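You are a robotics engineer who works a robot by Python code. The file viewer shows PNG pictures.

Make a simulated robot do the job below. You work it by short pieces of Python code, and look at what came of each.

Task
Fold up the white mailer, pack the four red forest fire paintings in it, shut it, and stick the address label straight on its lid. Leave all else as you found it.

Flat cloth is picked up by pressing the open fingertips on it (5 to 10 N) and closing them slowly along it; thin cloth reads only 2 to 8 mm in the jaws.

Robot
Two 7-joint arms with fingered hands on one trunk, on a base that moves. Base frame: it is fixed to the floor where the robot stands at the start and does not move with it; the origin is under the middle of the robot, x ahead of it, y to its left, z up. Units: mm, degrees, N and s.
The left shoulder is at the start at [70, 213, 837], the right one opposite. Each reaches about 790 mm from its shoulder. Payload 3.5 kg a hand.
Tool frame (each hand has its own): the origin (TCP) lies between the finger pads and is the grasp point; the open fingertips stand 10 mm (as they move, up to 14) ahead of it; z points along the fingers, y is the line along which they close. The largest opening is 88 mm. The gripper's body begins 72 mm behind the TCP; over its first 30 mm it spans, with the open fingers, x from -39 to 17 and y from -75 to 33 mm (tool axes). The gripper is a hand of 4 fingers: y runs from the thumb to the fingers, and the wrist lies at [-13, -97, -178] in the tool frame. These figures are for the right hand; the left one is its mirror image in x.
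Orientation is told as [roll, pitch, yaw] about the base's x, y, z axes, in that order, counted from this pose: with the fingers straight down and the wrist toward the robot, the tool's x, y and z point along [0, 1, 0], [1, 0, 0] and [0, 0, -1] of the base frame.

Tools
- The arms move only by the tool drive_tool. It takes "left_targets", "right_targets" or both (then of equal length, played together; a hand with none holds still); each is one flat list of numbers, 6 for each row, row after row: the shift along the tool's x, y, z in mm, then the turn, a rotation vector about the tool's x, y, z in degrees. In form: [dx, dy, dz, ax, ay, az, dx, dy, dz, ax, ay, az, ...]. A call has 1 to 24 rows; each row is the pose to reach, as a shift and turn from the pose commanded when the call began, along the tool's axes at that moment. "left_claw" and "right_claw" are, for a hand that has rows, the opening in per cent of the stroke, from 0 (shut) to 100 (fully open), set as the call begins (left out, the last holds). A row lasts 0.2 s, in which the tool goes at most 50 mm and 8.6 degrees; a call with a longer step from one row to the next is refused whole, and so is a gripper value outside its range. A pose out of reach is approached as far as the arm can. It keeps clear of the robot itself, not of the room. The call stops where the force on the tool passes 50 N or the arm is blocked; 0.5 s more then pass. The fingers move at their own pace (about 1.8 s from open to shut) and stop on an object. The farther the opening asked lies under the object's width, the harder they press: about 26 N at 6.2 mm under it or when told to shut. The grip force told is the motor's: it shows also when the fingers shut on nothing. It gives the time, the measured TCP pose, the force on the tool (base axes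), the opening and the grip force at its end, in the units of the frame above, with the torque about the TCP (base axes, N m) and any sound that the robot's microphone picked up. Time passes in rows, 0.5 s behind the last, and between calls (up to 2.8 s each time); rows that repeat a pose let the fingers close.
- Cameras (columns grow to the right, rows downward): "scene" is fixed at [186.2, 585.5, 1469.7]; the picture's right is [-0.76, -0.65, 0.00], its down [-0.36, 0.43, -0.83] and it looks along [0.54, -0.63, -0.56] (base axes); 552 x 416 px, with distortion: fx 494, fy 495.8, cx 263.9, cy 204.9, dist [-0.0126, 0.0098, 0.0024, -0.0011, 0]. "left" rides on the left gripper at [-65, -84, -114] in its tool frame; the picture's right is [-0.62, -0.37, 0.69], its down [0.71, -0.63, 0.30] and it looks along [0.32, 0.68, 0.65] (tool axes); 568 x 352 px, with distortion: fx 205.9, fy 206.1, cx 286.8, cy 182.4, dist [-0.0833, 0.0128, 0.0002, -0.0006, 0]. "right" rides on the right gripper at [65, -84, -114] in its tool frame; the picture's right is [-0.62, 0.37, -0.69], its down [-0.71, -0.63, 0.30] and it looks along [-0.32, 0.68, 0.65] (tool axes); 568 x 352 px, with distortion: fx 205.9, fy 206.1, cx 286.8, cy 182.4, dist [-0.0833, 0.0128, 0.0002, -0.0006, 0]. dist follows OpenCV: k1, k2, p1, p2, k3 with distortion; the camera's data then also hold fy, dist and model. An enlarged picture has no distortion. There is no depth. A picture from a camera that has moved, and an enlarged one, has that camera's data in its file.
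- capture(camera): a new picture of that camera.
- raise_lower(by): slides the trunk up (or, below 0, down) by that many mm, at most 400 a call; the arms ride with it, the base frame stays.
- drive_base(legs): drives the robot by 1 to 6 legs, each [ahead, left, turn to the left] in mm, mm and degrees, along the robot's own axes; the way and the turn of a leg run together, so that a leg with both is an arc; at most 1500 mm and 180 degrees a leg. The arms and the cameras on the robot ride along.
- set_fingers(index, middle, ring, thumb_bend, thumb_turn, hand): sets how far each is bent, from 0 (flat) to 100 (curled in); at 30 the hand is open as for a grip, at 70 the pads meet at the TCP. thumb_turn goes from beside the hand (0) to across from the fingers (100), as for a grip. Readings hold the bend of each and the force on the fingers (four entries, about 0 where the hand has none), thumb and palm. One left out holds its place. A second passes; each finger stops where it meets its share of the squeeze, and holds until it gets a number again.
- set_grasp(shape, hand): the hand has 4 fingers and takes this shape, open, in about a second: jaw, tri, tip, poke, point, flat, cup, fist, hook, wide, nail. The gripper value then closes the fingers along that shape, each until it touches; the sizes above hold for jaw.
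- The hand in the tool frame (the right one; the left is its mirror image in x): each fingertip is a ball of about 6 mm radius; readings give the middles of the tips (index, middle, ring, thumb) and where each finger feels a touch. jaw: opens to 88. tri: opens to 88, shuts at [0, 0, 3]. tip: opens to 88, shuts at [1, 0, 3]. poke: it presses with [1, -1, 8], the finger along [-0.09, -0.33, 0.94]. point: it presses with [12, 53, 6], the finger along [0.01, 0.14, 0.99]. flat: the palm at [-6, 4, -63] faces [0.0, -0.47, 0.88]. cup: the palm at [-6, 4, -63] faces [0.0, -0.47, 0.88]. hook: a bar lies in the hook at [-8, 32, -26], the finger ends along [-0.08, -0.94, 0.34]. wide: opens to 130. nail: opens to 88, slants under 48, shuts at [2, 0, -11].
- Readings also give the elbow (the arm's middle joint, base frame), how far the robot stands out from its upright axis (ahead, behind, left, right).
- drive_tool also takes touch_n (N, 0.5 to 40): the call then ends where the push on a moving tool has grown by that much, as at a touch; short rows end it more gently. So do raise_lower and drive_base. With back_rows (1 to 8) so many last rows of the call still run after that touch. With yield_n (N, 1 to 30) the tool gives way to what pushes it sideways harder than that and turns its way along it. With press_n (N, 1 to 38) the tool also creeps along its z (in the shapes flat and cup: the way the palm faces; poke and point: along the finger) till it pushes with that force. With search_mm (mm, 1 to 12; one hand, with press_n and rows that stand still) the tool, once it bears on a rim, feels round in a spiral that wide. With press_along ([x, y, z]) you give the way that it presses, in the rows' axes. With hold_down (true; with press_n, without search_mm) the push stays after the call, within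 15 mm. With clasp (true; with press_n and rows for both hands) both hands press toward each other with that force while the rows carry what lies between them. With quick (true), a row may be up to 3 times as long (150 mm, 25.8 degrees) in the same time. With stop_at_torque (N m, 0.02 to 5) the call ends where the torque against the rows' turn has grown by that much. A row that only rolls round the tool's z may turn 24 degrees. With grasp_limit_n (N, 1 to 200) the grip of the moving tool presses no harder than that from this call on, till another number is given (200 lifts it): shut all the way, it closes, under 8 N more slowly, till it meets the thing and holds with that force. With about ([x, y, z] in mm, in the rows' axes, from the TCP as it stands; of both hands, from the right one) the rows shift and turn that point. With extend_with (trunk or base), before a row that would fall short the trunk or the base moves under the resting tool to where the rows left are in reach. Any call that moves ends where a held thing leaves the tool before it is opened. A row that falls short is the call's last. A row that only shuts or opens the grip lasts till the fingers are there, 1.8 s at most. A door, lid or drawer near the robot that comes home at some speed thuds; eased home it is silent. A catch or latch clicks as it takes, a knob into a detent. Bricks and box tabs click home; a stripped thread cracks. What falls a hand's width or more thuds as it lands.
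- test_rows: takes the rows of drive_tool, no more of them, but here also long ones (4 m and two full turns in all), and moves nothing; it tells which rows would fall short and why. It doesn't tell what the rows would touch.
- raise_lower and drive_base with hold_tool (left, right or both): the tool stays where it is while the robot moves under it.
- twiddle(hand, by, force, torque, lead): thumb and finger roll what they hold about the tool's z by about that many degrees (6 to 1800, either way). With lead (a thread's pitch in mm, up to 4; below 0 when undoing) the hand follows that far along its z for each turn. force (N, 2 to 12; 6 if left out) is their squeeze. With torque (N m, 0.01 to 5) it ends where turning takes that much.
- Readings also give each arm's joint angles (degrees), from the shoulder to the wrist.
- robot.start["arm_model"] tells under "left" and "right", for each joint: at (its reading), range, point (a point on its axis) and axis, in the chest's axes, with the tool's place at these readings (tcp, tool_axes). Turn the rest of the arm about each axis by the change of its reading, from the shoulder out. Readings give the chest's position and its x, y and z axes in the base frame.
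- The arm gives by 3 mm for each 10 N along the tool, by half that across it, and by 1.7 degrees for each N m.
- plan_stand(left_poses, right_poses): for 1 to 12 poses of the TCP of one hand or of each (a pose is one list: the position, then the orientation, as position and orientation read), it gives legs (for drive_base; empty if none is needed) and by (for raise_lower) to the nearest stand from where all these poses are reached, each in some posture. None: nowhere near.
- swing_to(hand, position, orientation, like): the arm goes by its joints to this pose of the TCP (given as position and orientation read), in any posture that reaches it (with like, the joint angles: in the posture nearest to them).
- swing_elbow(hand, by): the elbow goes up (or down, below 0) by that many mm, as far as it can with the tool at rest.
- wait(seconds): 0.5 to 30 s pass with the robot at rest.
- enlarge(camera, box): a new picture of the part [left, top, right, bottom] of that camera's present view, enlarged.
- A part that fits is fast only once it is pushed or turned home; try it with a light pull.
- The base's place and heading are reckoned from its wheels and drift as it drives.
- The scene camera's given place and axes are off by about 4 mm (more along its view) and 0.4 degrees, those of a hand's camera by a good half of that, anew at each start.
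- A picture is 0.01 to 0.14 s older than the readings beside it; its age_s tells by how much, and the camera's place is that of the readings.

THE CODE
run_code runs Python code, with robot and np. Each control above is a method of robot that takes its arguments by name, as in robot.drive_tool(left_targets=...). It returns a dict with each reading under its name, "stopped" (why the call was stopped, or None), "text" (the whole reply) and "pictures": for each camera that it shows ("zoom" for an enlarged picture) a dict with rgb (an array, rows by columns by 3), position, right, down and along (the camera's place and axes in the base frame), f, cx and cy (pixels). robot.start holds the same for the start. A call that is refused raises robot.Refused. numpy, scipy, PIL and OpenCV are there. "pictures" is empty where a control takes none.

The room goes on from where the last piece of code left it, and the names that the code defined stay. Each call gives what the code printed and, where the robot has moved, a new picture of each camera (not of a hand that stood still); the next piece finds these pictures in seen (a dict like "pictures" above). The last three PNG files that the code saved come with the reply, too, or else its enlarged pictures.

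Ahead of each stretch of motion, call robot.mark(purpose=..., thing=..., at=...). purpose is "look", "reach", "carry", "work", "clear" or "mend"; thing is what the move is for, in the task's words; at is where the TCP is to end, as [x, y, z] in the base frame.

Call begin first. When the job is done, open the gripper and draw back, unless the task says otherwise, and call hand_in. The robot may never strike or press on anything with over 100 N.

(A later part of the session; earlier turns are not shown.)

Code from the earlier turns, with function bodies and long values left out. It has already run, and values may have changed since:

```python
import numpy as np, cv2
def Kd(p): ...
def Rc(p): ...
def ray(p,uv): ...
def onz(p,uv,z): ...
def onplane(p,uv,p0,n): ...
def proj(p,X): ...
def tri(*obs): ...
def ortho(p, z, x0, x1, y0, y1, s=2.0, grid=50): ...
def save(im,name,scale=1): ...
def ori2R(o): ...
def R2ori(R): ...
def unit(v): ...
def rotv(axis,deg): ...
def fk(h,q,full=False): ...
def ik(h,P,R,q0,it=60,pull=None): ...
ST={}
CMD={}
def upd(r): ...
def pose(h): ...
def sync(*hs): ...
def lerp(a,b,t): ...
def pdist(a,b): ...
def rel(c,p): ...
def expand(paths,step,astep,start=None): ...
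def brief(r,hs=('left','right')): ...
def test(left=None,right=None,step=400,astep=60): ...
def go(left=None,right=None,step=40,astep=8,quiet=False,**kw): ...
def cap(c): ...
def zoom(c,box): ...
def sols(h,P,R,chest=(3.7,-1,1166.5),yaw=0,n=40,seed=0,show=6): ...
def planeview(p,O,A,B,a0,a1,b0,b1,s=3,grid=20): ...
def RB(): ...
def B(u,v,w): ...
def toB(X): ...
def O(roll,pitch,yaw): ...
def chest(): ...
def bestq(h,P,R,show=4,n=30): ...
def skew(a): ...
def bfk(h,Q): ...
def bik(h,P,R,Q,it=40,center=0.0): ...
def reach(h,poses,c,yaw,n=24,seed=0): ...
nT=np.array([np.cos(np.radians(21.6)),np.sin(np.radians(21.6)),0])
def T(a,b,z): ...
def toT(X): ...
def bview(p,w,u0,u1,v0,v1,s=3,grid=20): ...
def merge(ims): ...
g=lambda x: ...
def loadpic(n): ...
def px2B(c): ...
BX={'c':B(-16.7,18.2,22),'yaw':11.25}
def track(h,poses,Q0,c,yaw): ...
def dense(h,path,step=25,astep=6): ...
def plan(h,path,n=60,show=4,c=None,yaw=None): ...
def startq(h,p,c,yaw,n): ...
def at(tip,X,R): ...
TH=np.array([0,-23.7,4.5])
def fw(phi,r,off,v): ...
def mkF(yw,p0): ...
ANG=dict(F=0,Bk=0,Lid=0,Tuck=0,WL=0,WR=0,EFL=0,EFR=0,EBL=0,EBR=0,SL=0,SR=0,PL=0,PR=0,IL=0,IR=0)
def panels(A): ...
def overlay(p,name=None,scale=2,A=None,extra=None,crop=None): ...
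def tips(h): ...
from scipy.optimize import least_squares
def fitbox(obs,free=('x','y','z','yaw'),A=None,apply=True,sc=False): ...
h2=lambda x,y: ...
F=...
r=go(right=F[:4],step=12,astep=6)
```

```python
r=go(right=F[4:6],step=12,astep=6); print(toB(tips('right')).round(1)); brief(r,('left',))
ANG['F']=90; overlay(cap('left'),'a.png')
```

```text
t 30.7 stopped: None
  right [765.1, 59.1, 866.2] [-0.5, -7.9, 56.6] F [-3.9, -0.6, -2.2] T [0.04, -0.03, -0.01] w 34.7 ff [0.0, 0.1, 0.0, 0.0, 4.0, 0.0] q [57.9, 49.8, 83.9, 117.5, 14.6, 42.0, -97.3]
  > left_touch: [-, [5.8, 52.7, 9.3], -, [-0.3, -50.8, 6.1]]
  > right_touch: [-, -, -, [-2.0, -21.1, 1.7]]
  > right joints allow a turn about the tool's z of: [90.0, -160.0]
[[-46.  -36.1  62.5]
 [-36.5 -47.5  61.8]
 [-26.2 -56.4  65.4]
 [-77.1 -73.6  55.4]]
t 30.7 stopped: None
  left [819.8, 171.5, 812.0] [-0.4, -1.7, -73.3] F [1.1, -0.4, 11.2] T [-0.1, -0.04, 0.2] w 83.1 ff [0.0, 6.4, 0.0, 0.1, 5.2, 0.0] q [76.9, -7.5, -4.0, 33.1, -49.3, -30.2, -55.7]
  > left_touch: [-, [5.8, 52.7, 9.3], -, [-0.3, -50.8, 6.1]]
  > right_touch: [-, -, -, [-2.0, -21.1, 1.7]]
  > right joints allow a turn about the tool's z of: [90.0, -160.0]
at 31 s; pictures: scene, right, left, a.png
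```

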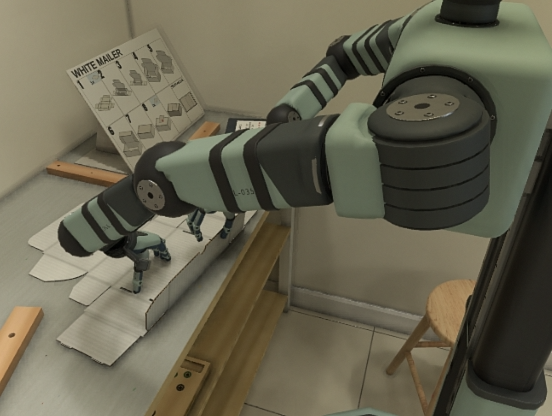

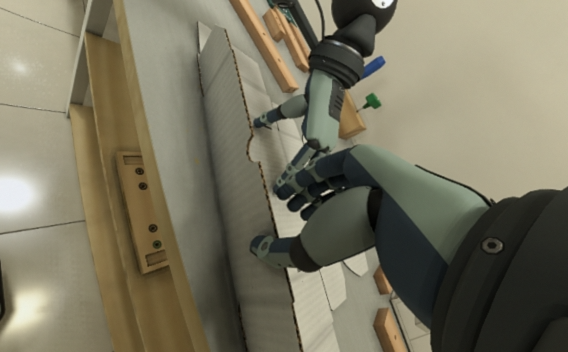

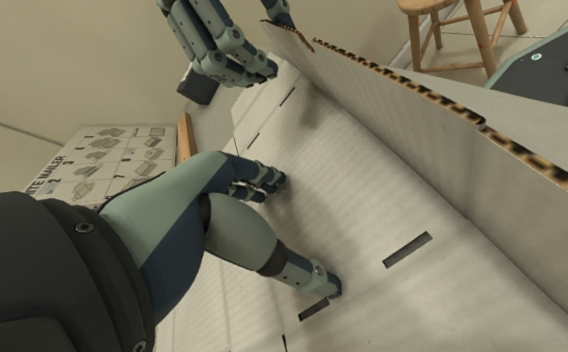

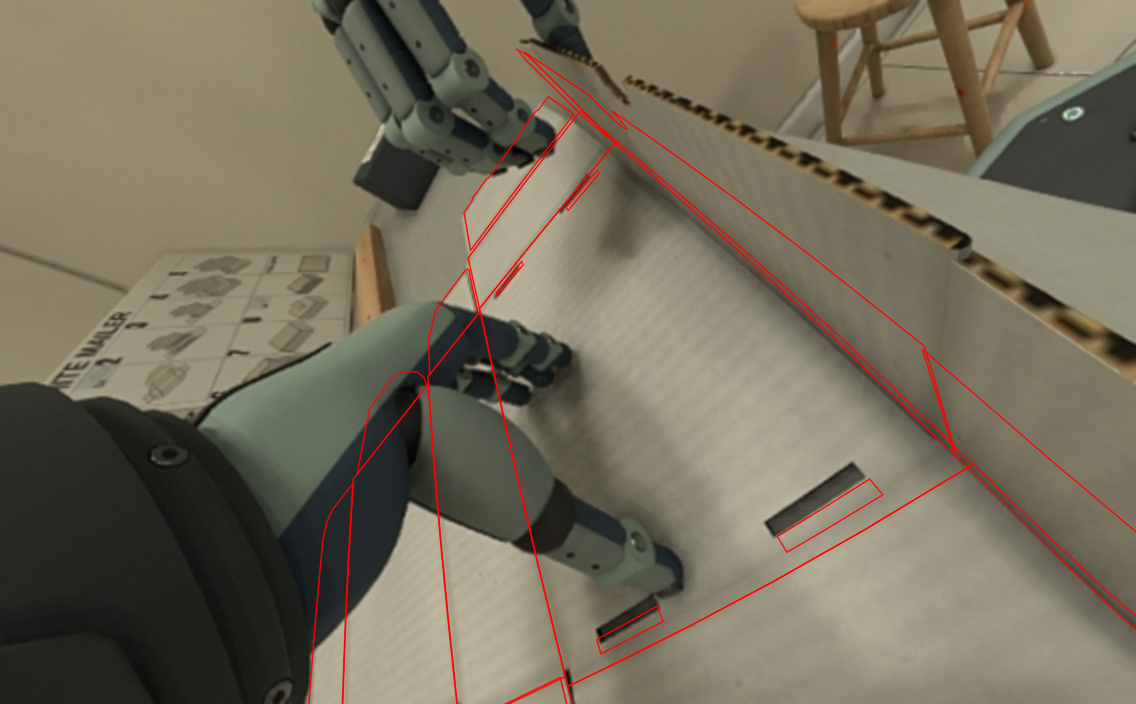

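```python
P8=seen
BX.update(pitch=0,roll=0)
def RB(): return rotv([0,0,1],BX['yaw'])@rotv([0,1,0],BX.get('pitch',0))@rotv([1,0,0],BX.get('roll',0))
def fitbox(obs,free=('x','y','z','yaw'),A=None,apply=True):
    A=dict(A or ANG); base={'x':BX['c'][0],'y':BX['c'][1],'z':BX['c'][2],'yaw':BX['yaw'],'pitch':BX['pitch'],'roll':BX['roll'],'s':1.0,**A}
    def res(x):
        d=dict(base); d.update(dict(zip(free,x))); Pn=panels({k:d[k] for k in A}); Rz=rotv([0,0,1],d['yaw'])@rotv([0,1,0],d['pitch'])@rotv([1,0,0],d['roll']); out=[]
        for p,pan,uvw,px in obs:
            Rm,t=Pn['_'+pan]; W=lambda q:Rz@((Rm@np.array(list(q)+[0]*(3-len(q)),float)+t)*d['s'])+[d['x'],d['y'],d['z']]
            o,v=ray(p,px)
            if isinstance(uvw,list):   # a point somewhere on the line between two model points
                X=W(uvw[0]); n=unit(np.cross(v,W(uvw[1])-X)); out+=[(X-o)@n,0,0]
            else:
                X=W(uvw); out+=list((X-o)-v*((X-o)@v))
        return np.array(out)
    s=least_squares(res,[base[k] for k in free]); d=dict(base); d.update(dict(zip(free,s.x)))
    print({k:round(float(d[k]),3 if k=='s' else 1) for k in free},'res',np.linalg.norm(s.fun.reshape(-1,3),axis=1).round(1))
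    if apply:
        BX['c']=np.array([d['x'],d['y'],d['z']]); BX.update({k:d[k] for k in('yaw','pitch','roll')}); ANG.update({k:d[k] for k in A})
    return d
L8=P8['left']
obs=[(L8,'floor',(-21.5,101),h2(769,528)),(L8,'floor',(-48.5,101),h2(858,468)),(L8,'floor',(48.5,101),h2(600,633)),(L8,'floor',(-35,-101),h2(578,191)),(L8,'floor',(35,-101),h2(510,279)),(L8,'F',(-135,10),h2(627,83)),(L8,'F',(-135,104.5),h2(958,255)),(L8,'floor',(68,104.5),h2(566,670))]
fitbox(obs,('x','y','z','yaw','pitch','roll','F'),apply=False)
save(P8['right']['rgb'],'a.png',2); z=zoom('scene',[90,190,270,350])
```

```text
{'x': 814.2, 'y': 123.0, 'z': 802.7, 'yaw': 12.0, 'pitch': 1.6, 'roll': 0.3, 'F': 80.6} res [0.7 0.8 0.4 0.2 0.7 0.5 0.1 1.5]
at 31 s; pictures: a.png
```

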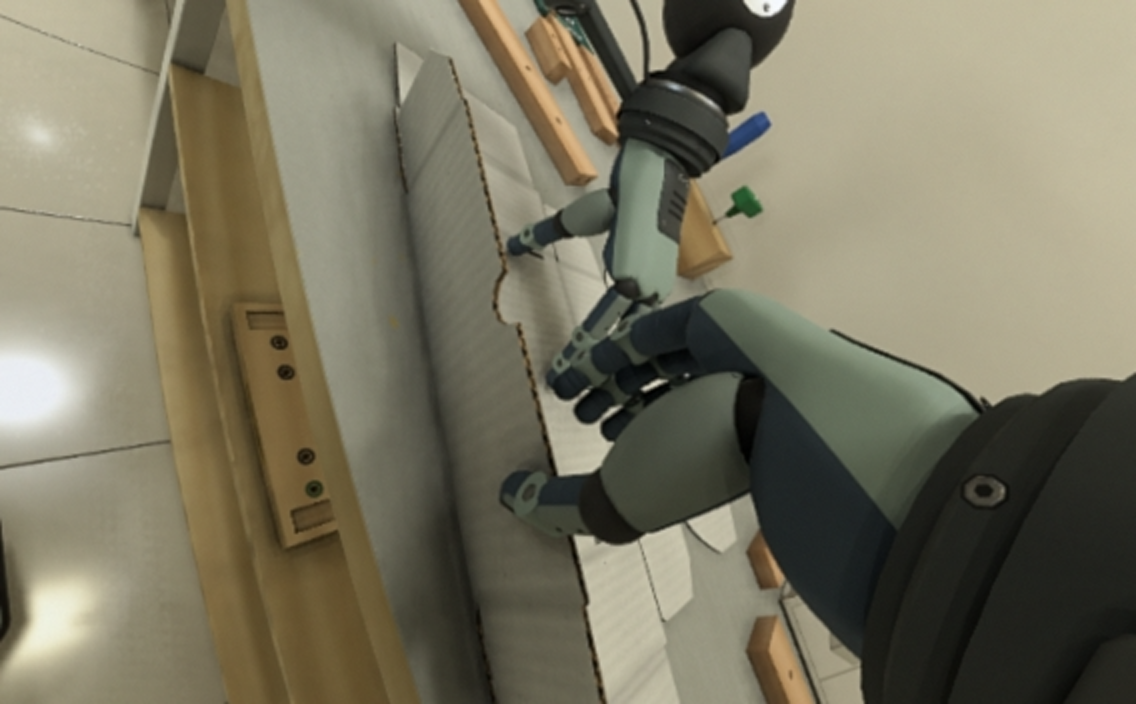

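```python
BX['c']=np.array([814.2,123.5,803.0]); BX['yaw']=12.0
r=go(right=[at(TH,fw(ph,54,7.5,-72),O(0,pi,45)) for ph,pi in [(105,-2),(122,3)]],step=10,astep=6); print(toB(tips('right')).round(1)); brief(r,('left',))
ANG['F']=118; overlay(cap('left'),'a.png')
```

```text
off right 5.0 0.4
t 31.9 stopped: None
  right [798.7, 62.3, 859.8] [-0.2, 3.2, 57.3] F [-2.8, -1.0, 2.4] T [-0.04, 0.06, -0.03] w 34.7 ff [0.0, 0.0, 0.1, 0.0, 3.4, 0.1] q [66.0, 41.7, 86.6, 104.9, 38.8, 32.7, -81.8]
  > left_touch: [-, [9.1, 51.3, 9.8], -, [-0.7, -53.0, 7.1]]
  > right_touch: [-, -, -, [-3.0, -19.3, 2.8]]
  > right joints allow a turn about the tool's z of: [40.0, -180.0]
[[-14.6 -35.9  52.6]
 [ -5.2 -47.4  52.1]
 [  5.6 -55.8  55.4]
 [-44.1 -73.   55.7]]
t 31.9 stopped: None
  left [820.1, 171.3, 811.6] [-0.2, -1.6, -73.9] F [0.5, 2.3, 12.2] T [-0.16, -0.09, -0.11] w 79.5 ff [0.1, 8.0, 0.0, 0.0, 3.7, 0.0] q [76.1, -7.2, -3.3, 31.5, -49.2, -31.6, -56.1]
  > left_touch: [-, [9.1, 51.3, 9.8], -, [-0.7, -53.0, 7.1]]
  > right_touch: [-, -, -, [-3.0, -19.3, 2.8]]
  > right joints allow a turn about the tool's z of: [40.0, -180.0]
at 32 s; pictures: scene, right, left, a.png
```

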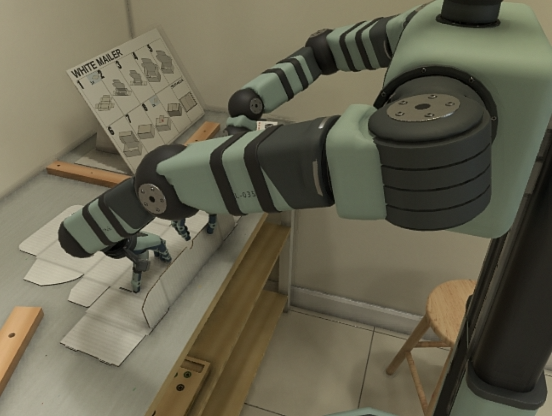

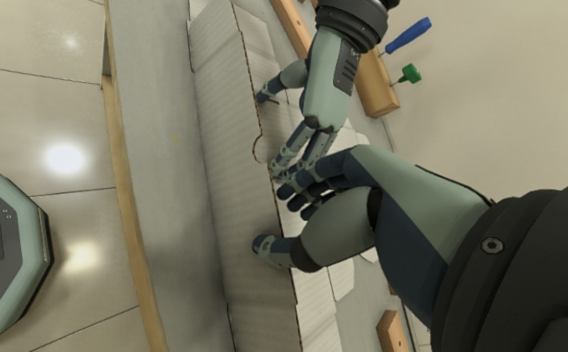

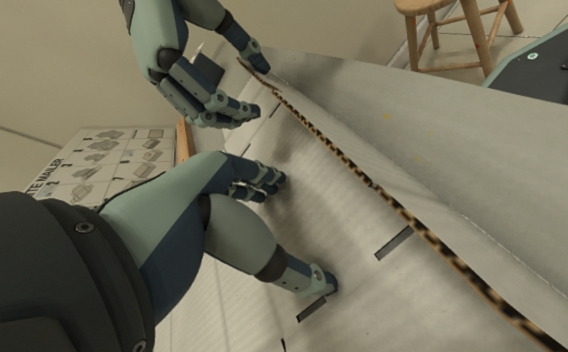

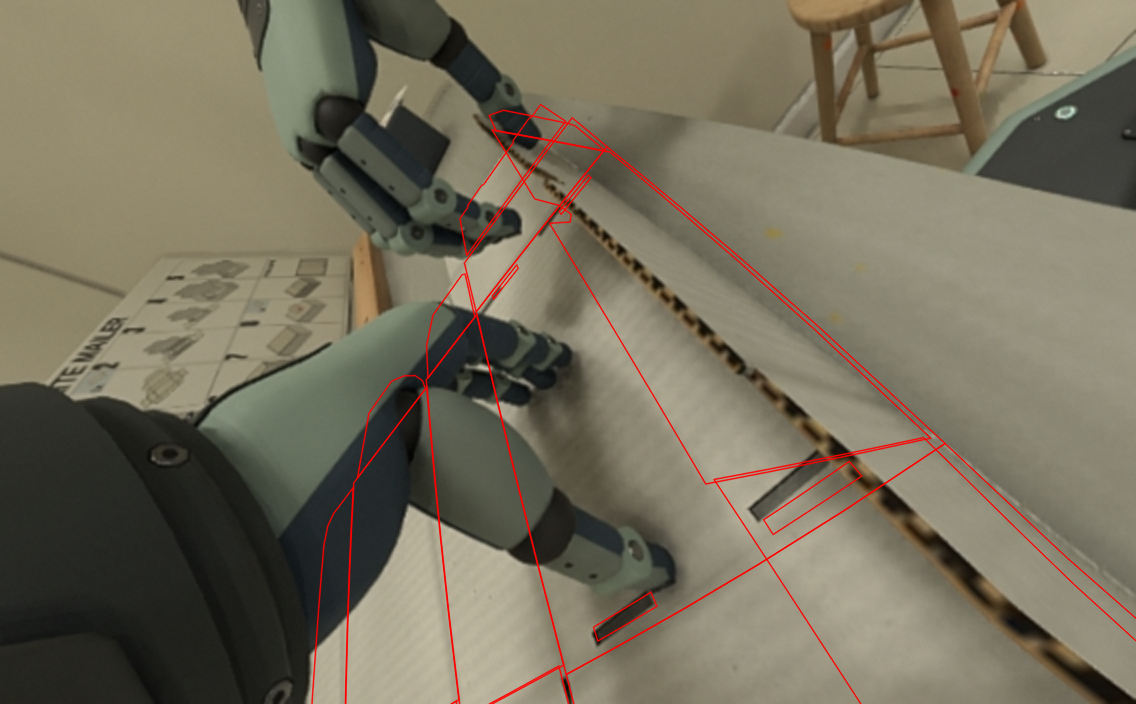

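```python
P9=seen
L9=P9['left']; R9=P9['right']
obs=[(L9,'floor',(-21.5,101),h2(753,516)),(L9,'floor',(48.5,101),h2(595,639)),(L9,'floor',(-21.5,-101),h2(541,234)),(L9,'floor',(21.5,-101),h2(503,288)),(L9,'F',(-135,10),h2(546,181)),(L9,'F',(-135,104.5),h2(745,370)),(L9,'floor',(68,104.5),h2(566,680)),
(R9,'F',(-135,-10,-1.3),(267,165)),(R9,'F',(-135,10,-1.3),(263,135)),(R9,'F',(-135,-104.5,-1.3),(298,306))]
fitbox(obs,('x','y','z','yaw','pitch','roll','F'),apply=False)
fitbox(obs,('x','y','z','yaw','F'))
overlay(L9,'a.png'); overlay(R9,'b.png'); print(toB(tips('right')).round(1),toB(tips('left')).round(1))
```

```text
{'x': 823.7, 'y': 124.3, 'z': 803.9, 'yaw': 17.0, 'pitch': 2.3, 'roll': 0.3, 'F': 101.5} res [0.5 1.3 1.7 1.1 3.6 2.2 0.7 1.6 2.7 3.3]
{'x': 823.2, 'y': 124.2, 'z': 805.0, 'yaw': 17.4, 'F': 104.5} res [1.7 1.  2.5 3.2 2.6 1.2 0.9 2.  3.9 3.8]
[[-26.7 -32.3  50.7]
 [-18.4 -44.6  50.1]
 [ -8.5 -54.   53.5]
 [-59.5 -66.5  53.7]] [[ 5.3 -3.6  6.1]
 [17.9 -3.3  4.9]
 [34.1 -4.3  7.6]
 [14.7 93.5  5.2]]
at 32 s; pictures: a.png, b.png
```

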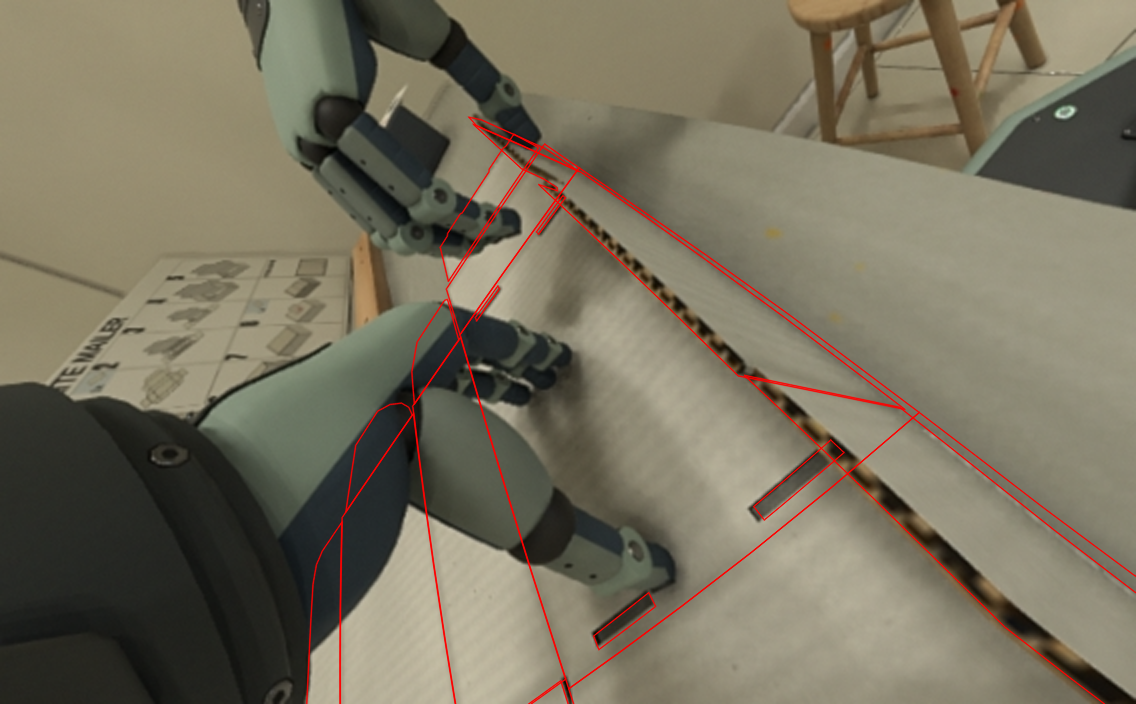

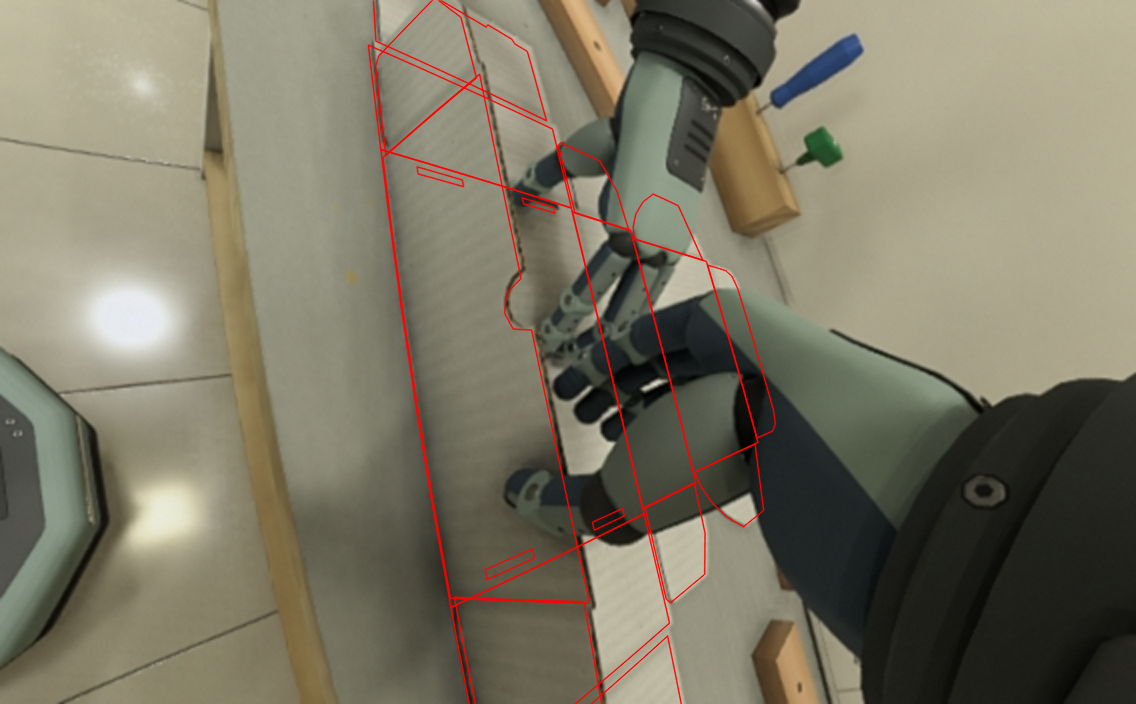

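```python
BX['c'][2]=803.5
P,R=pose('right'); cur=toB(P+R@TH)
d=B(-43,cur[1],45.5)-(P+R@TH); print(d)
r=go(right=[(CMD['right'][0]+d,CMD['right'][1])],step=6); print(toB(tips('right')).round(1)); brief(r,('left',))
ANG['F']=122; overlay(cap('left'),'a.png')
```

```text
[16.42951293  5.14631039 -7.6300136 ]
  off right 3.3 0.4
t 35.2 stopped: None
  right [815.3, 68.5, 850.6] [-0.3, 3.2, 56.9] F [-2.5, -1.8, 3.3] T [-0.08, 0.01, 0.03] w 35.4 ff [0.0, 0.1, 0.0, 0.0, 3.7, 0.1] q [66.2, 40.0, 86.1, 99.9, 37.2, 30.0, -83.9]
  > left_touch: [-, [8.7, 53.7, 9.6], -, [-2.9, -52.3, 6.6]]
  > right_touch: [-, -, -, [-3.5, -20.8, 4.8]]
  > right joints allow a turn about the tool's z of: [50.0, -190.0]
[[ -8.9 -31.4  42.9]
 [ -0.7 -43.8  42.4]
 [  9.2 -53.3  45.8]
 [-43.2 -65.9  46.8]]
t 35.2 stopped: None
  left [820.4, 171.7, 811.3] [-0.5, -1.4, -73.8] F [1.4, 2.4, 11.2] T [0.01, -0.05, -0.01] w 77.8 ff [0.0, 6.0, 0.0, 0.0, 5.7, 0.1] q [76.3, -7.4, -3.7, 31.9, -49.0, -31.4, -56.0]
  > left_touch: [-, [8.7, 53.7, 9.6], -, [-2.9, -52.3, 6.6]]
  > right_touch: [-, -, -, [-3.5, -20.8, 4.8]]
  > right joints allow a turn about the tool's z of: [50.0, -190.0]
at 35 s; pictures: scene, right, a.png
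```

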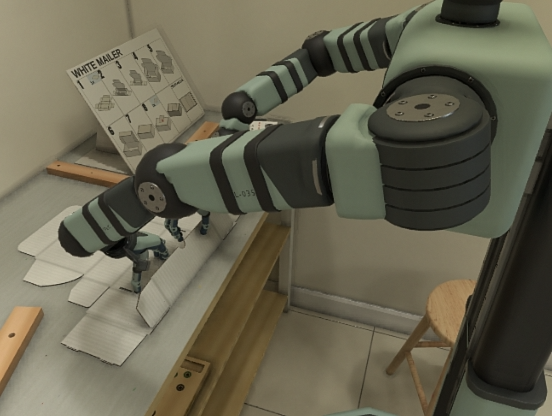

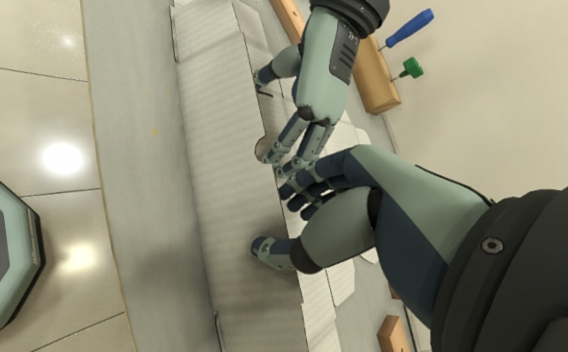

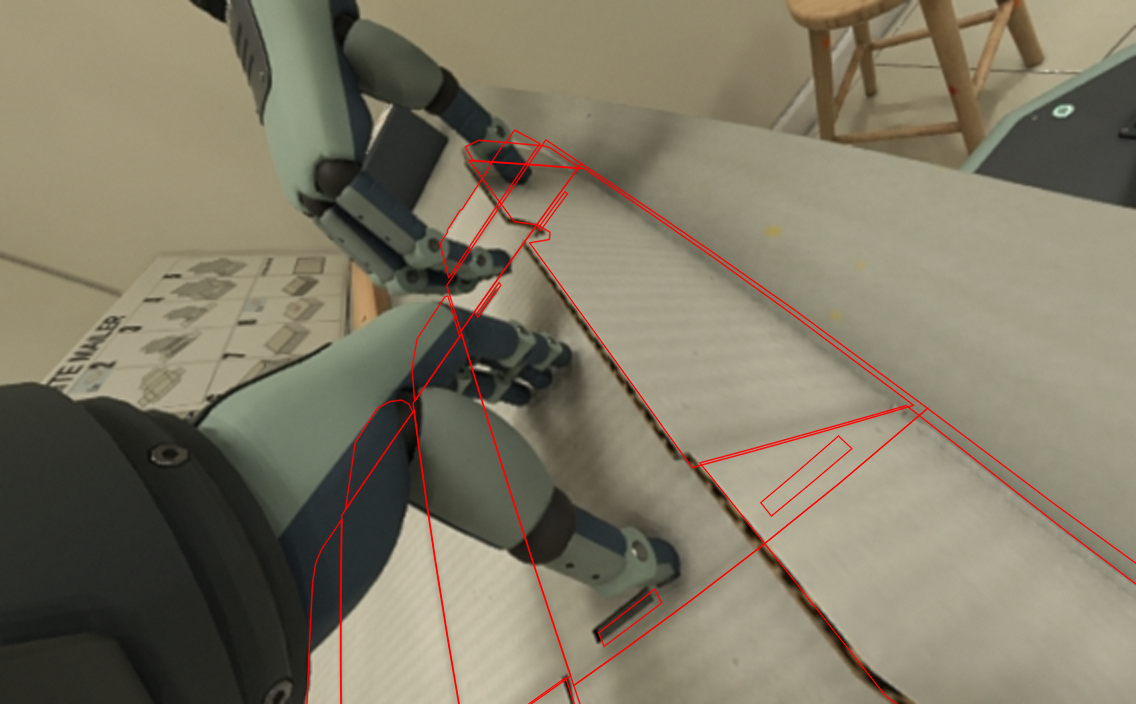

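```python
THo=np.array([0,-37,2.8])   # thumb tip at 70 %
robot.mark(purpose="reach",thing="white mailer",at=list(B(-65,-100,55)))
r=go(right=[at(THo,B(-70,-75,56),O(0,0,39)),at(THo,B(-92,-100,54),O(0,-3,42)),at(THo,B(-100,-140,48),O(0,-5,45))],step=14,right_claw=70); print(toB(tips('right')).round(1)); brief(r,('left',)); print(ST['right_fingertips'])
ANG['F']=90; overlay(cap('left'),'a.png')
```

```text
t 38.0 stopped: None
  right [787.8, -7.5, 858.2] [-0.5, -4.5, 62.1] F [0.5, 0.5, 0.3] T [-0.03, -0.02, 0.0] w 61.8 ff [0.0, 0.0, 0.1, 0.0, 0.4, 0.0] q [61.3, 60.5, 82.2, 116.0, 18.3, 26.6, -101.7]
  > left_touch: [-, [8.4, 52.0, 8.5], -, [-2.7, -52.5, 7.1]]
  > right_touch: [-, -, -, [-3.5, -35.0, -1.8]]
  > right joints allow a turn about the tool's z of: [50.0, -160.0]
[[ -50.8  -85.6   54.9]
 [ -40.4  -95.9   55. ]
 [ -30.6 -105.8   58.2]
 [-100.3 -142.2   49.5]]
t 38.0 stopped: None
  left [819.5, 172.6, 810.3] [-0.4, -1.5, -73.6] F [-0.2, 1.0, 13.0] T [0.08, -0.02, 0.05] w 79.3 ff [0.0, 5.5, 0.0, 0.0, 7.0, 0.0] q [77.2, -7.6, -4.2, 33.2, -49.4, -30.4, -55.7]
  > left_touch: [-, [8.4, 52.0, 8.5], -, [-2.7, -52.5, 7.1]]
  > right_touch: [-, -, -, [-3.5, -35.0, -1.8]]
  > right joints allow a turn about the tool's z of: [50.0, -160.0]
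[[5.2, 36.5, 2.6], [-9.4, 36.6, 2.7], [-23.4, 36.9, -0.4], [-0.2, -38.7, 2.2]]
at 38 s; pictures: scene, right, a.png
```

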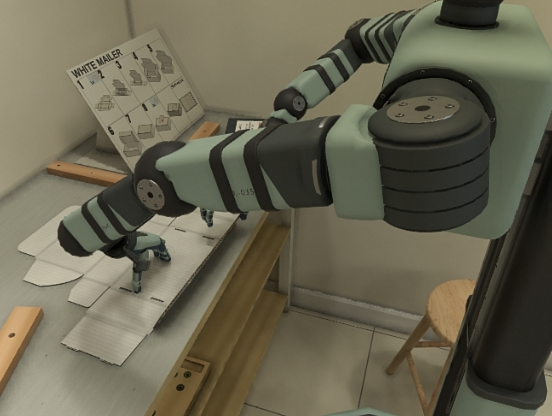

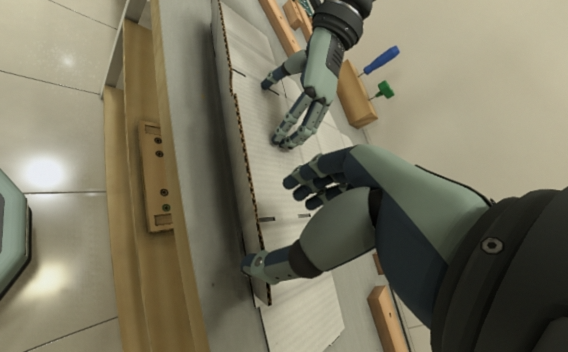

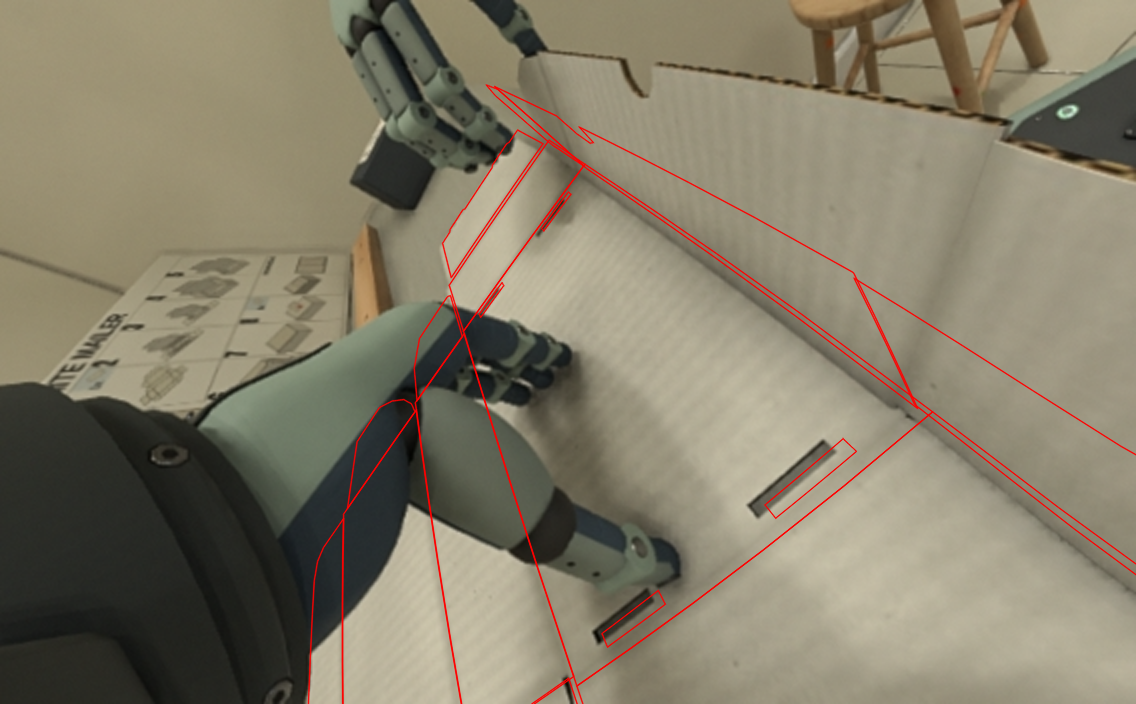

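```python
P10=seen; L10=cap('left'); R10=P10['right']
obs=[(L10,'floor',(-21.5,101),h2(752,511)),(L10,'floor',(-48.5,101),h2(828,445)),(L10,'floor',(48.5,101),h2(596,638)),(L10,'floor',(-35,-101),h2(553,219)),(L10,'F',(-135,10),h2(655,68)),(L10,'F',(-135,-10),h2(620,61)),(L10,'F',(-135,104.5),h2(1004,127)),(L10,'floor',(68,104.5),h2(566,677)),
(R10,'floor',(-21.5,-101),(275,219)),(R10,'floor',(21.5,-101),(298,217))]
fitbox(obs,('x','y','z','yaw','pitch','roll','F'),apply=False); fitbox(obs,('x','y','z','yaw','F'))
print(toB(tips('left')).round(1))
overlay(R10,'a.png')
```

```text
{'x': 828.1, 'y': 124.3, 'z': 803.0, 'yaw': 18.2, 'pitch': -0.6, 'roll': -0.0, 'F': 62.7} res [1.3 1.2 1.  2.1 1.1 0.5 0.5 0.9 2.  1.4]
{'x': 828.3, 'y': 124.4, 'z': 802.8, 'yaw': 18.1, 'F': 61.9} res [1.1 1.2 1.  2.2 1.3 0.4 0.4 0.7 2.  1.7]
[[ 0.4 -0.9  6.9]
 [13.3 -1.6  6.1]
 [29.2 -1.8  8.3]
 [ 7.3 96.1  5.4]]
at 40 s; pictures: a.png
```

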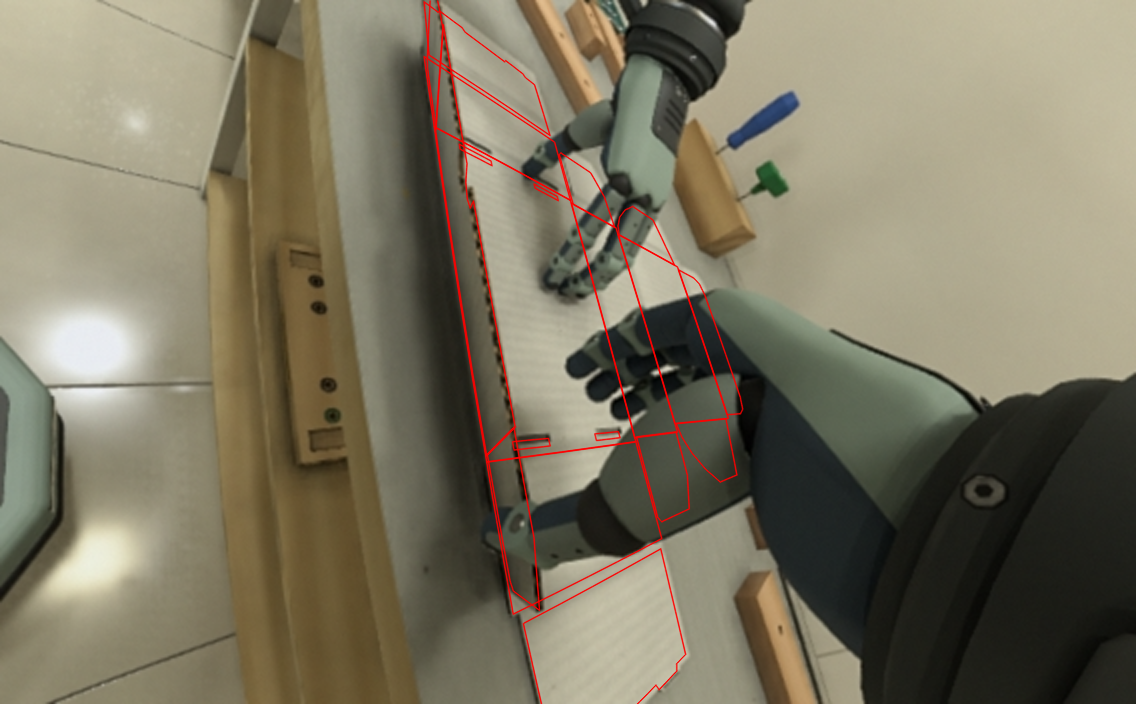

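```python
print('box in table frame',toT(BX['c']).round(0),'chest',toT(chest()[0]).round(0))
fT=unit([0,0.79,0.61]); nTl=unit([0,-0.61,0.79]); FT=np.array([9,89,-16.])
def Rfn(f,n,ft=fT,nt=nTl):
    f=unit(f); n=unit(np.array(n,float)-f*(np.array(n,float)@f))
    return RB()@np.stack([f,n,np.cross(f,n)],1)@np.stack([ft,nt,np.cross(ft,nt)],1).T
def bw(phi,r,off,v):
    p=np.radians(phi); return B(67+r*np.cos(p)+off*np.sin(p),v,-1+r*np.sin(p)-off*np.cos(p))
def nb(phi): p=np.radians(phi); return np.array([-np.sin(p),0,np.cos(p)])
LP=[at(FT,B(100,200,40),Rfn([0,-1,-.25],[-1,0,0])),at(FT,B(100,40,40),Rfn([-.1,-1,-.2],[-1,0,0]))]+[at(FT,bw(ph,48,7.5,35),Rfn(np.array([0,-1,-.1])+.25*nb(ph),nb(ph))) for ph in (90,120,145,165)]
RP=[(B(-85,-10,60),O(0,0,45)),(B(-115,-10,10),O(0,0,45)),(B(-115,-10,10),O(0,0,80)),(B(10,35,10),O(0,-15,20)),(B(-30,-220,120),O(0,0,60)),(B(0,-250,10),O(0,-30,90)),(B(0,-60,40),O(0,10,90))]
for a,b,yw in [(298,-145,21.6),(350,-145,21.6),(400,-145,21.6),(400,-100,21.6),(350,-130,5),(390,-130,5),(350,-120,-10)]:
    for z in [1000,1100,1180,1260]:
        c=T(a+4,b,z); print(a,b,yw,z,'L',reach('left',LP,c,yw)[0].round(0).astype(int),'R',reach('right',RP,c,yw)[0].round(0).astype(int))
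```

```text
box in table frame [ 816. -189.  803.] chest [ 303. -145. 1255.]
298 -145 21.6 1000 L [-9 -9 -9 15 39 51] R [18 10 22 31 19 41 44]
298 -145 21.6 1100 L [-9 -9 -9 -9 37 48] R [19 16 27 37 32 41 47]
298 -145 21.6 1180 L [-9 -9 -9 -9 -9 38] R [25 25 34 45 38 36 49]
298 -145 21.6 1260 L [-9 -9 -9 -9 -9 -9] R [34 36 45 47 43 -9 45]
350 -145 21.6 1000 L [13 27 14 32 52 57] R [ 7 -9 10 19 18 44 40]
350 -145 21.6 1100 L [-9 13 -9 30 52 55] R [ 8  5 15 26 25 48 41]
350 -145 21.6 1180 L [-9 -9 -9  9 44 51] R [15 15 23 34 26 46 47]
350 -145 21.6 1260 L [-9 -9 -9 -9 -9 39] R [24 27 35 48 32 32 51]
400 -145 21.6 1000 L [24 39 28 44 51 43] R [-9 -9 -9  9 15 29 28]
400 -145 21.6 1100 L [22 35 22 43 60 51] R [-9 -9  4 16 14 53 30]
400 -145 21.6 1180 L [13 25 -9 38 54 57] R [ 5  7 14 26 16 52 34]
400 -145 21.6 1260 L [-9 -9 -9  9 44 49] R [16 21 27 41 24 47 44]
400 -100 21.6 1000 L [32 44 32 48 52 43] R [-9 -9 -9  4 12 29 28]
400 -100 21.6 1100 L [30 39 26 47 55 51] R [-9 -9  2 12 17 44 28]
400 -100 21.6 1180 L [23 29 -9 41 49 52] R [ 2  4 13 22 21 43 34]
400 -100 21.6 1260 L [-9 -9 -9 -9 39 45] R [14 19 26 37 28 36 43]
350 -130 5 1000 L [23 39 28 43 50 40] R [21 13 24 25 38 39 35]
350 -130 5 1100 L [22 35 24 44 58 49] R [21 18 29 36 39 38 35]
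350 -130 5 1180 L [13 28 11 39 60 61] R [27 27 36 38 41 31 32]
350 -130 5 1260 L [-9 -9 -9 23 53 62] R [37 38 44 35 47 -9 30]
390 -130 5 1000 L [29 46 36 49 39 32] R [12  4 15 24 33 44 40]
390 -130 5 1100 L [29 44 32 51 47 40] R [13 10 19 31 30 45 40]
390 -130 5 1180 L [25 38 26 49 59 51] R [19 19 27 38 31 41 37]
390 -130 5 1260 L [-9 25 -9 41 63 64] R [29 31 39 39 37 14 37]
350 -120 -10 1000 L [21 43 33 47 39 31] R [31 25 31 18 33 23 12]
350 -120 -10 1100 L [25 41 30 48 46 40] R [31 30 32 22 42 -9 11]
350 -120 -10 1180 L [21 36 24 46 59 51] R [31 35 29 23 48 -9  8]
350 -120 -10 1260 L [-9 23 -9 39 61 51] R [32 35 24 20 46 -9  2]
at 40 s; pictures: none, as the robot has not moved
```

```python
zL=zoom('left',[140,0,300,100]); zR=zoom('right',[250,0,380,160]); zR2=zoom('right',[225,130,400,310])
```

```text
at 42 s; pictures: 087_zoom.png, 088_zoom.png, 089_zoom.png
```

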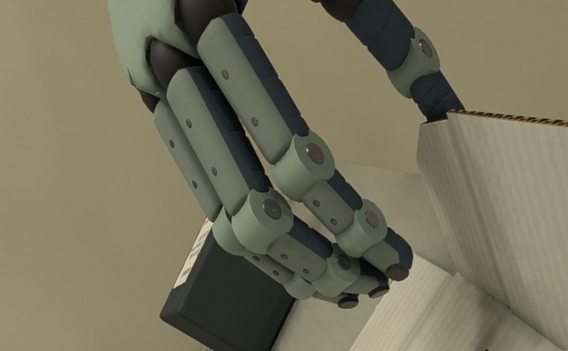

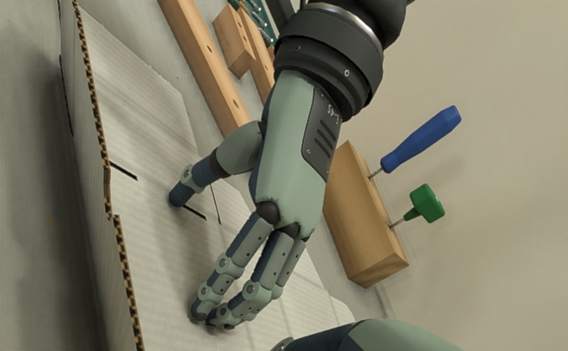

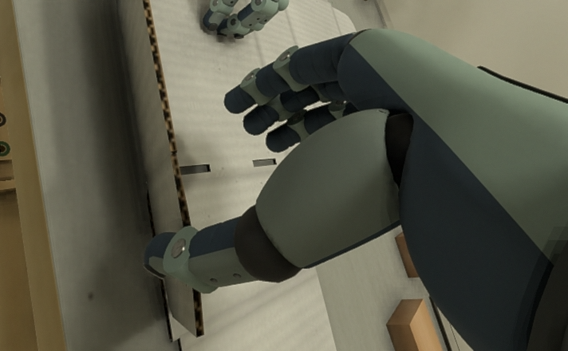

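```python
Pr,Rr=pose('right')
for n,a,b in [('iPIP',(316,154),(286,52)),('iDIP',(372,219),(249,77)),('mPIP',(273,209),(277,92)),('thIP',(424,47),(178,248)),('itip',(392,258),(237,100))]:
    X,e=tri((zL,a),(zR2,b)); print(n,((X-Pr)@Rr).round(1),e)
Pl,Rl=pose('left')
for n,uv,x in [('L iMCP',(269,211),-12),('L mMCP',(291,231),4),('L iPIP',(225,262),-12),('L mPIP',(250,288),3),('L thMCP',(212,165),-5)]:
    print(n,((onplane(zR,uv,Pl+Rl[:,0]*x,Rl[:,0])-Pl)@Rl).round(1))
lib7='''
MCP=np.array([[11,26,-66],[-7,27,-72],[-24,24,-69.]]); LEN=[(42,30),(46,36),(43,33)]
def handpts(h,tp=None):
    tp=np.array(ST[h+'_fingertips'] if tp is None else tp,float).copy(); m=np.array([-1,1,1]) if h=='left' else np.ones(3); tp*=m; S=[]
    def cap_(n,a,b,r0,r1):
        a=np.array(a,float); b=np.array(b,float); k=max(2,int(np.linalg.norm(b-a)/5))
        for t in np.linspace(0,1,k): S.append((n,a+(b-a)*t,r0+(r1-r0)*t))
    for i,n in enumerate(['index','middle','ring']):
        d=tp[i]-MCP[i]; L=np.linalg.norm(d); l1,l2=LEN[i]; L=min(L,l1+l2-.01); e=unit(d); o=unit(np.cross(e,[1,0,0]))
        a=(l1*l1-l2*l2+L*L)/(2*L); pip=MCP[i]+e*a+o*np.sqrt(max(0,l1*l1-a*a))
        cap_(n+'1',MCP[i],pip,8,7.5); cap_(n+'2',pip,tp[i],7.5,6); cap_('palm',[-13+(1-i)*12,-42,-108],MCP[i],14,10)
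    tb=np.array([0,-20,-74.]); mid=tb+(tp[3]-tb)*.42; cap_('thumb1',tb,mid,14,11); cap_('thumb2',mid,tp[3],8,6)
    cap_('flange',[-13,-56,-123],[-13,-64,-134],36,37); cap_('wrist',[-13,-90,-168],[-13,-97,-178],42,43); cap_('cam',[65,-84,-114],[69,-92,-122],19,21); cap_('cam',[20,-70,-128],[65,-90,-125],10,10)
    return [s[0] for s in S],np.array([s[1] for s in S])*m,np.array([s[2] for s in S])
def polydist(X,pts):
    n=unit(np.cross(pts[1]-pts[0],pts[-1]-pts[0])); e1=unit(pts[1]-pts[0]); e2=np.cross(n,e1)
    q=np.stack([(X-pts[0])@e1,(X-pts[0])@e2],1); c=np.stack([(pts-pts[0])@e1,(pts-pts[0])@e2],1).astype(np.float32)
    d2=np.array([max(0,-cv2.pointPolygonTest(c,(float(a),float(b)),True)) for a,b in q])
    return np.hypot(d2,(X-pts[0])@n+1.3*np.sign(n@np.cross(pts[1]-pts[0],pts[-1]-pts[0]))*0)
def clear(h,ps,A=None,tp=None,lim=8,other=None,tag=''):
    N,X,r=handpts(h,tp); W=X@ps[1].T+ps[0]; Xb=toB(W); out={}
    Pn=panels(A or ANG)
    for k,pts in Pn.items():
        if k[0]=='_' or k.startswith('slot'): continue
        pts=pts+Pn['_'+k][0]@np.array([0,0,-1.3]); d=polydist(Xb,pts)-r-1.3
        for n in set(N):
            dd=d[[i for i,a in enumerate(N) if a==n]].min()
            if dd<lim: out[k+':'+n]=round(dd)
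    d=W[:,2]-r-TABLE; d[W@nT<EDGE-r]=99; i=d.argmin()
    if d[i]<lim: out['table:'+N[i]]=round(d[i])
    if other is not None:
        h2_='left' if h=='right' else 'right'; N2,X2,r2=handpts(h2_,other[1]); W2=X2@other[0][1].T+other[0][0]
        D=np.linalg.norm(W[:,None]-W2[None],axis=2)-r[:,None]-r2[None]; i,j=np.unravel_index(D.argmin(),D.shape)
        if D[i,j]<lim+20: out['hand:'+N[i]+'/'+N2[j]]=round(D[i,j])
    print(tag,dict(sorted(out.items(),key=lambda t:t[1])))
    return out
TABLE=800.2; EDGE=694.
'''
open('lib7.py','w').write(lib7); exec(lib7)
clear('right',pose('right'),other=(pose('left'),None)); clear('left',pose('left'))
for uv in [(146,22),(175,170),(208,345)]: print(toT(onz(R10,uv,TABLE)).round(0))
```

```text
iPIP [ 16.6  46.3 -32.9] [2.2, 2.2]
iDIP [ 13.8  45.5 -11.2] [1.0, 1.0]
mPIP [ -1.8  47.4 -25.6] [7.1, 7.1]
thIP [  7.1 -37.2 -15.6] [0.2, 0.2]
itip [ 6.3 43.6  1.5] [0.6, 0.6]
L iMCP [-12.   23.2 -74.1]
L mMCP [  4.   31.1 -76.3]
L iPIP [-12.   32.9 -36.9]
L mPIP [  3.   48.5 -40.1]
L thMCP [ -5.  -45.5 -43.1]
 {'EFR:thumb2': 2}
 {'floor:thumb2': -1, 'floor:middle2': 0, 'floor:index2': 1, 'floor:ring2': 2, 'table:thumb2': 2, 'SL:thumb2': 6}
[674. -62. 800.]
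[ 688. -231.  800.]
[ 690. -369.  800.]
at 42 s; pictures: none, as the robot has not moved
```

```python
MCP=np.array([[12,24,-74],[-5,30,-77],[-22,26,-73.]]); LEN=[(44,35),(48,38),(44,35)]; EDGE=690.
cN=T(354,-130,1130)
def Lb(ph,r=46,off=7.5,v=35,sl=.25,dn=.08): return at(FT,bw(ph,r,off,v),Rfn(np.array([0,-1,-dn])+sl*nb(ph),nb(ph)))
Lin0=at(FT,B(100,190,45),Rfn(np.array([0,-1,-.25])+.1*nb(50),nb(50)))
LPth=[Lin0]+[Lb(ph) for ph in (50,70,90,110,130,150,165)]
qL=plan('left',LPth,c=cN,yaw=5,show=5)
print('from above'); Lup=(B(40,270,170),O(0,-25,-90)); plan('left',[Lup]+LPth,c=cN,yaw=5,show=5)
print(reach('left',[Lup],chest()[0],21.8)[:2])
print(R2ori(RB().T@Lin0[1]).round(0),toB(Lin0[0]).round(0))
Rtop=(B(-85,20,95),O(0,0,45))
RPth=[Rtop,(B(-88,22,58),O(0,0,45)),(B(-122,22,12),O(0,0,45)),(B(-95,25,70),O(0,0,40)),(B(8,35,60),O(0,-12,25)),(B(8,35,9),O(0,-12,25))]
plan('right',RPth,c=cN,yaw=5,show=3); print(reach('right',[Rtop],chest()[0],21.8)[:2])
```

```text
worst -9 [  68.   45.   70.   27.   30. -114.  -23.] -> [100.  30.  -1.  84. -56. -30. -73.]
  worst -9 [  51.   45.  104.   27.  -30. -114.   41.] -> [100.  30.  -1.  84. -56. -30. -73.]
  worst -9 [  68.   45.   70.   27.   30. -114.  -23.] -> [100.  30.  -1.  84. -56. -30. -73.]
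  worst -9 [  68.   45.   70.   27.   30. -114.  -23.] -> [100.  30.  -1.  84. -56. -30. -73.]
  worst -9 [  61.   51.   85.   36.    3. -107.    6.] -> [100.  30.  -1.  84. -56. -30. -73.]
from above
  worst -9 [  70.   74.  125.   77.   83.  -50. -156.] -> [100.  30.  -1.  84. -56. -30. -73.]
  worst -9 [131.  47. -24.  77. -83. -51. -60.] -> [100.  30.  -1.  84. -56. -30. -73.]
  worst -9 [ 102.   79.   81.   83.   62.  -59. -145.] -> [100.  30.  -1.  84. -56. -30. -73.]
  worst -9 [ 117.   79.   61.   85.   53.  -61. -139.] -> [100.  30.  -1.  84. -56. -30. -73.]
  worst -9 [132.  47. -23.  77. -82. -51. -61.] -> [100.  30.  -1.  84. -56. -30. -73.]
(array([34.01052307]), array([[  83.6166977 ,   33.59669135,   57.36608206,   38.45628831,
           1.74812929,  -80.98947693, -116.3310565 ]]))
[-117.   32.  -61.] [ 58. 244. 105.]
  worst 21 [ 93.  17.  89. 120.  61.  23. -50.] -> [ 80.  12.  77. 102.  34.  46. -61.]
  worst 21 [100.  16.  81. 120.  53.  21. -48.] -> [ 86.   9.  70. 102.  32.  44. -54.]
  worst 21 [112.  12.  67. 121.  39.  18. -43.] -> [ 96.   3.  58. 103.  27.  41. -43.]
(array([31.55487563]), array([[ 64.39500662,  34.28813956,  93.90954966, 112.44512437,
         48.56490616,  39.74037668, -75.78759629]]))
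at 42 s; pictures: none, as the robot has not moved
```

```python
IT=np.array([-12,84,-22.])
def Lb(ph,r=54,off=7.5,v=40,sl=.2,dn=.12,tip=None):
    pa=max(100,ph+8); return at(IT if tip is None else tip,bw(ph,r,off,v),Rfn(np.array([0,-1,-dn])+sl*nb(pa),nb(pa)))
Lin0=at(IT,B(108,190,50),Rfn(np.array([0,-1,-.25]),nb(105)))
LPth=[Lin0]+[Lb(ph,r) for ph,r in ((55,60),(70,57),(90,54),(110,54),(130,54),(150,54),(165,54))]
Lup=(B(40,270,170),O(0,-25,-90))
for a,b,z,yw in [(350,-130,1130,5),(350,-130,1060,5),(380,-130,1130,5),(380,-130,1100,0)]:
    c=T(a+4,b,z); print(a,b,z,yw,reach('left',LPth,c,yw)[0].round(0)); plan('left',[Lup]+LPth,c=c,yaw=yw,show=3); plan('right',RPth,c=c,yaw=yw,show=1)
```

```text
350 -130 1130 5 [22. 15. 23. 29. 41. 56. 61. 56.]
  worst 15 [145.  58. -13.  87. -45. -63. -81.] -> [ 98.  46.  24.  88. -25. -35. -98.]
  worst 15 [151.  64.  -6.  90. -21. -66. -96.] -> [  94.   51.   35.   89.  -13.  -36. -104.]
  worst 14 [136.  51. -19.  81. -70. -57. -67.] -> [100.  39.  12.  86. -39. -32. -89.]
  worst 21 [ 93.  17.  89. 120.  61.  23. -50.] -> [ 80.  12.  77. 102.  34.  46. -61.]
350 -130 1060 5 [25. 24. 29. 33. 43. 55. 52. 47.]
  worst 19 [ 144.   75.   40.   86.   51.  -67. -131.] -> [  78.   64.   84.   97.   32.  -34. -120.]
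  worst 17 [ 138.   76.   48.   85.   57.  -66. -135.] -> [  68.   64.   98.   96.   40.  -33. -124.]
  worst 13 [157.  57. -14.  87. -43. -68. -74.] -> [113.  49.  21.  98. -18. -36. -96.]
  worst 16 [107.  17.  90. 121.  61.  11. -42.] -> [ 94.  10.  78. 107.  47.  40. -43.]
380 -130 1130 5 [29. 28. 31. 36. 48. 60. 53. 48.]
  worst 25 [ 128.   85.   53.   94.   54.  -58. -137.] -> [  72.   63.   74.   96.   19.  -31. -123.]
  worst 23 [ 121.   85.   60.   94.   55.  -58. -138.] -> [  67.   63.   83.   96.   24.  -30. -125.]
  worst 23 [147.  50. -27.  93. -61. -56. -78.] -> [102.  42.  12.  95. -34. -29. -96.]
  worst 16 [ 94.  17.  89. 127.  63.  26. -43.] -> [ 80.  13.  75. 109.  37.  51. -56.]
380 -130 1100 0 [31. 33. 36. 40. 50. 52. 46. 42.]
  worst 12 [ 120.   93.   74.   94.   72.  -56. -143.] -> [  51.   73.  106.  103.   33.  -28. -126.]
  worst 11 [ 129.   93.   66.   94.   73.  -56. -144.] -> [  64.   74.   90.  104.   27.  -29. -123.]
  worst 9 [ 150.   93.   46.   93.   75.  -55. -145.] -> [  83.   72.   64.  104.   16.  -30. -119.]
  worst 17 [ 98.  12.  91. 123.  63.  19. -44.] -> [ 85.   7.  78. 107.  42.  46. -52.]
at 42 s; pictures: none, as the robot has not moved
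```

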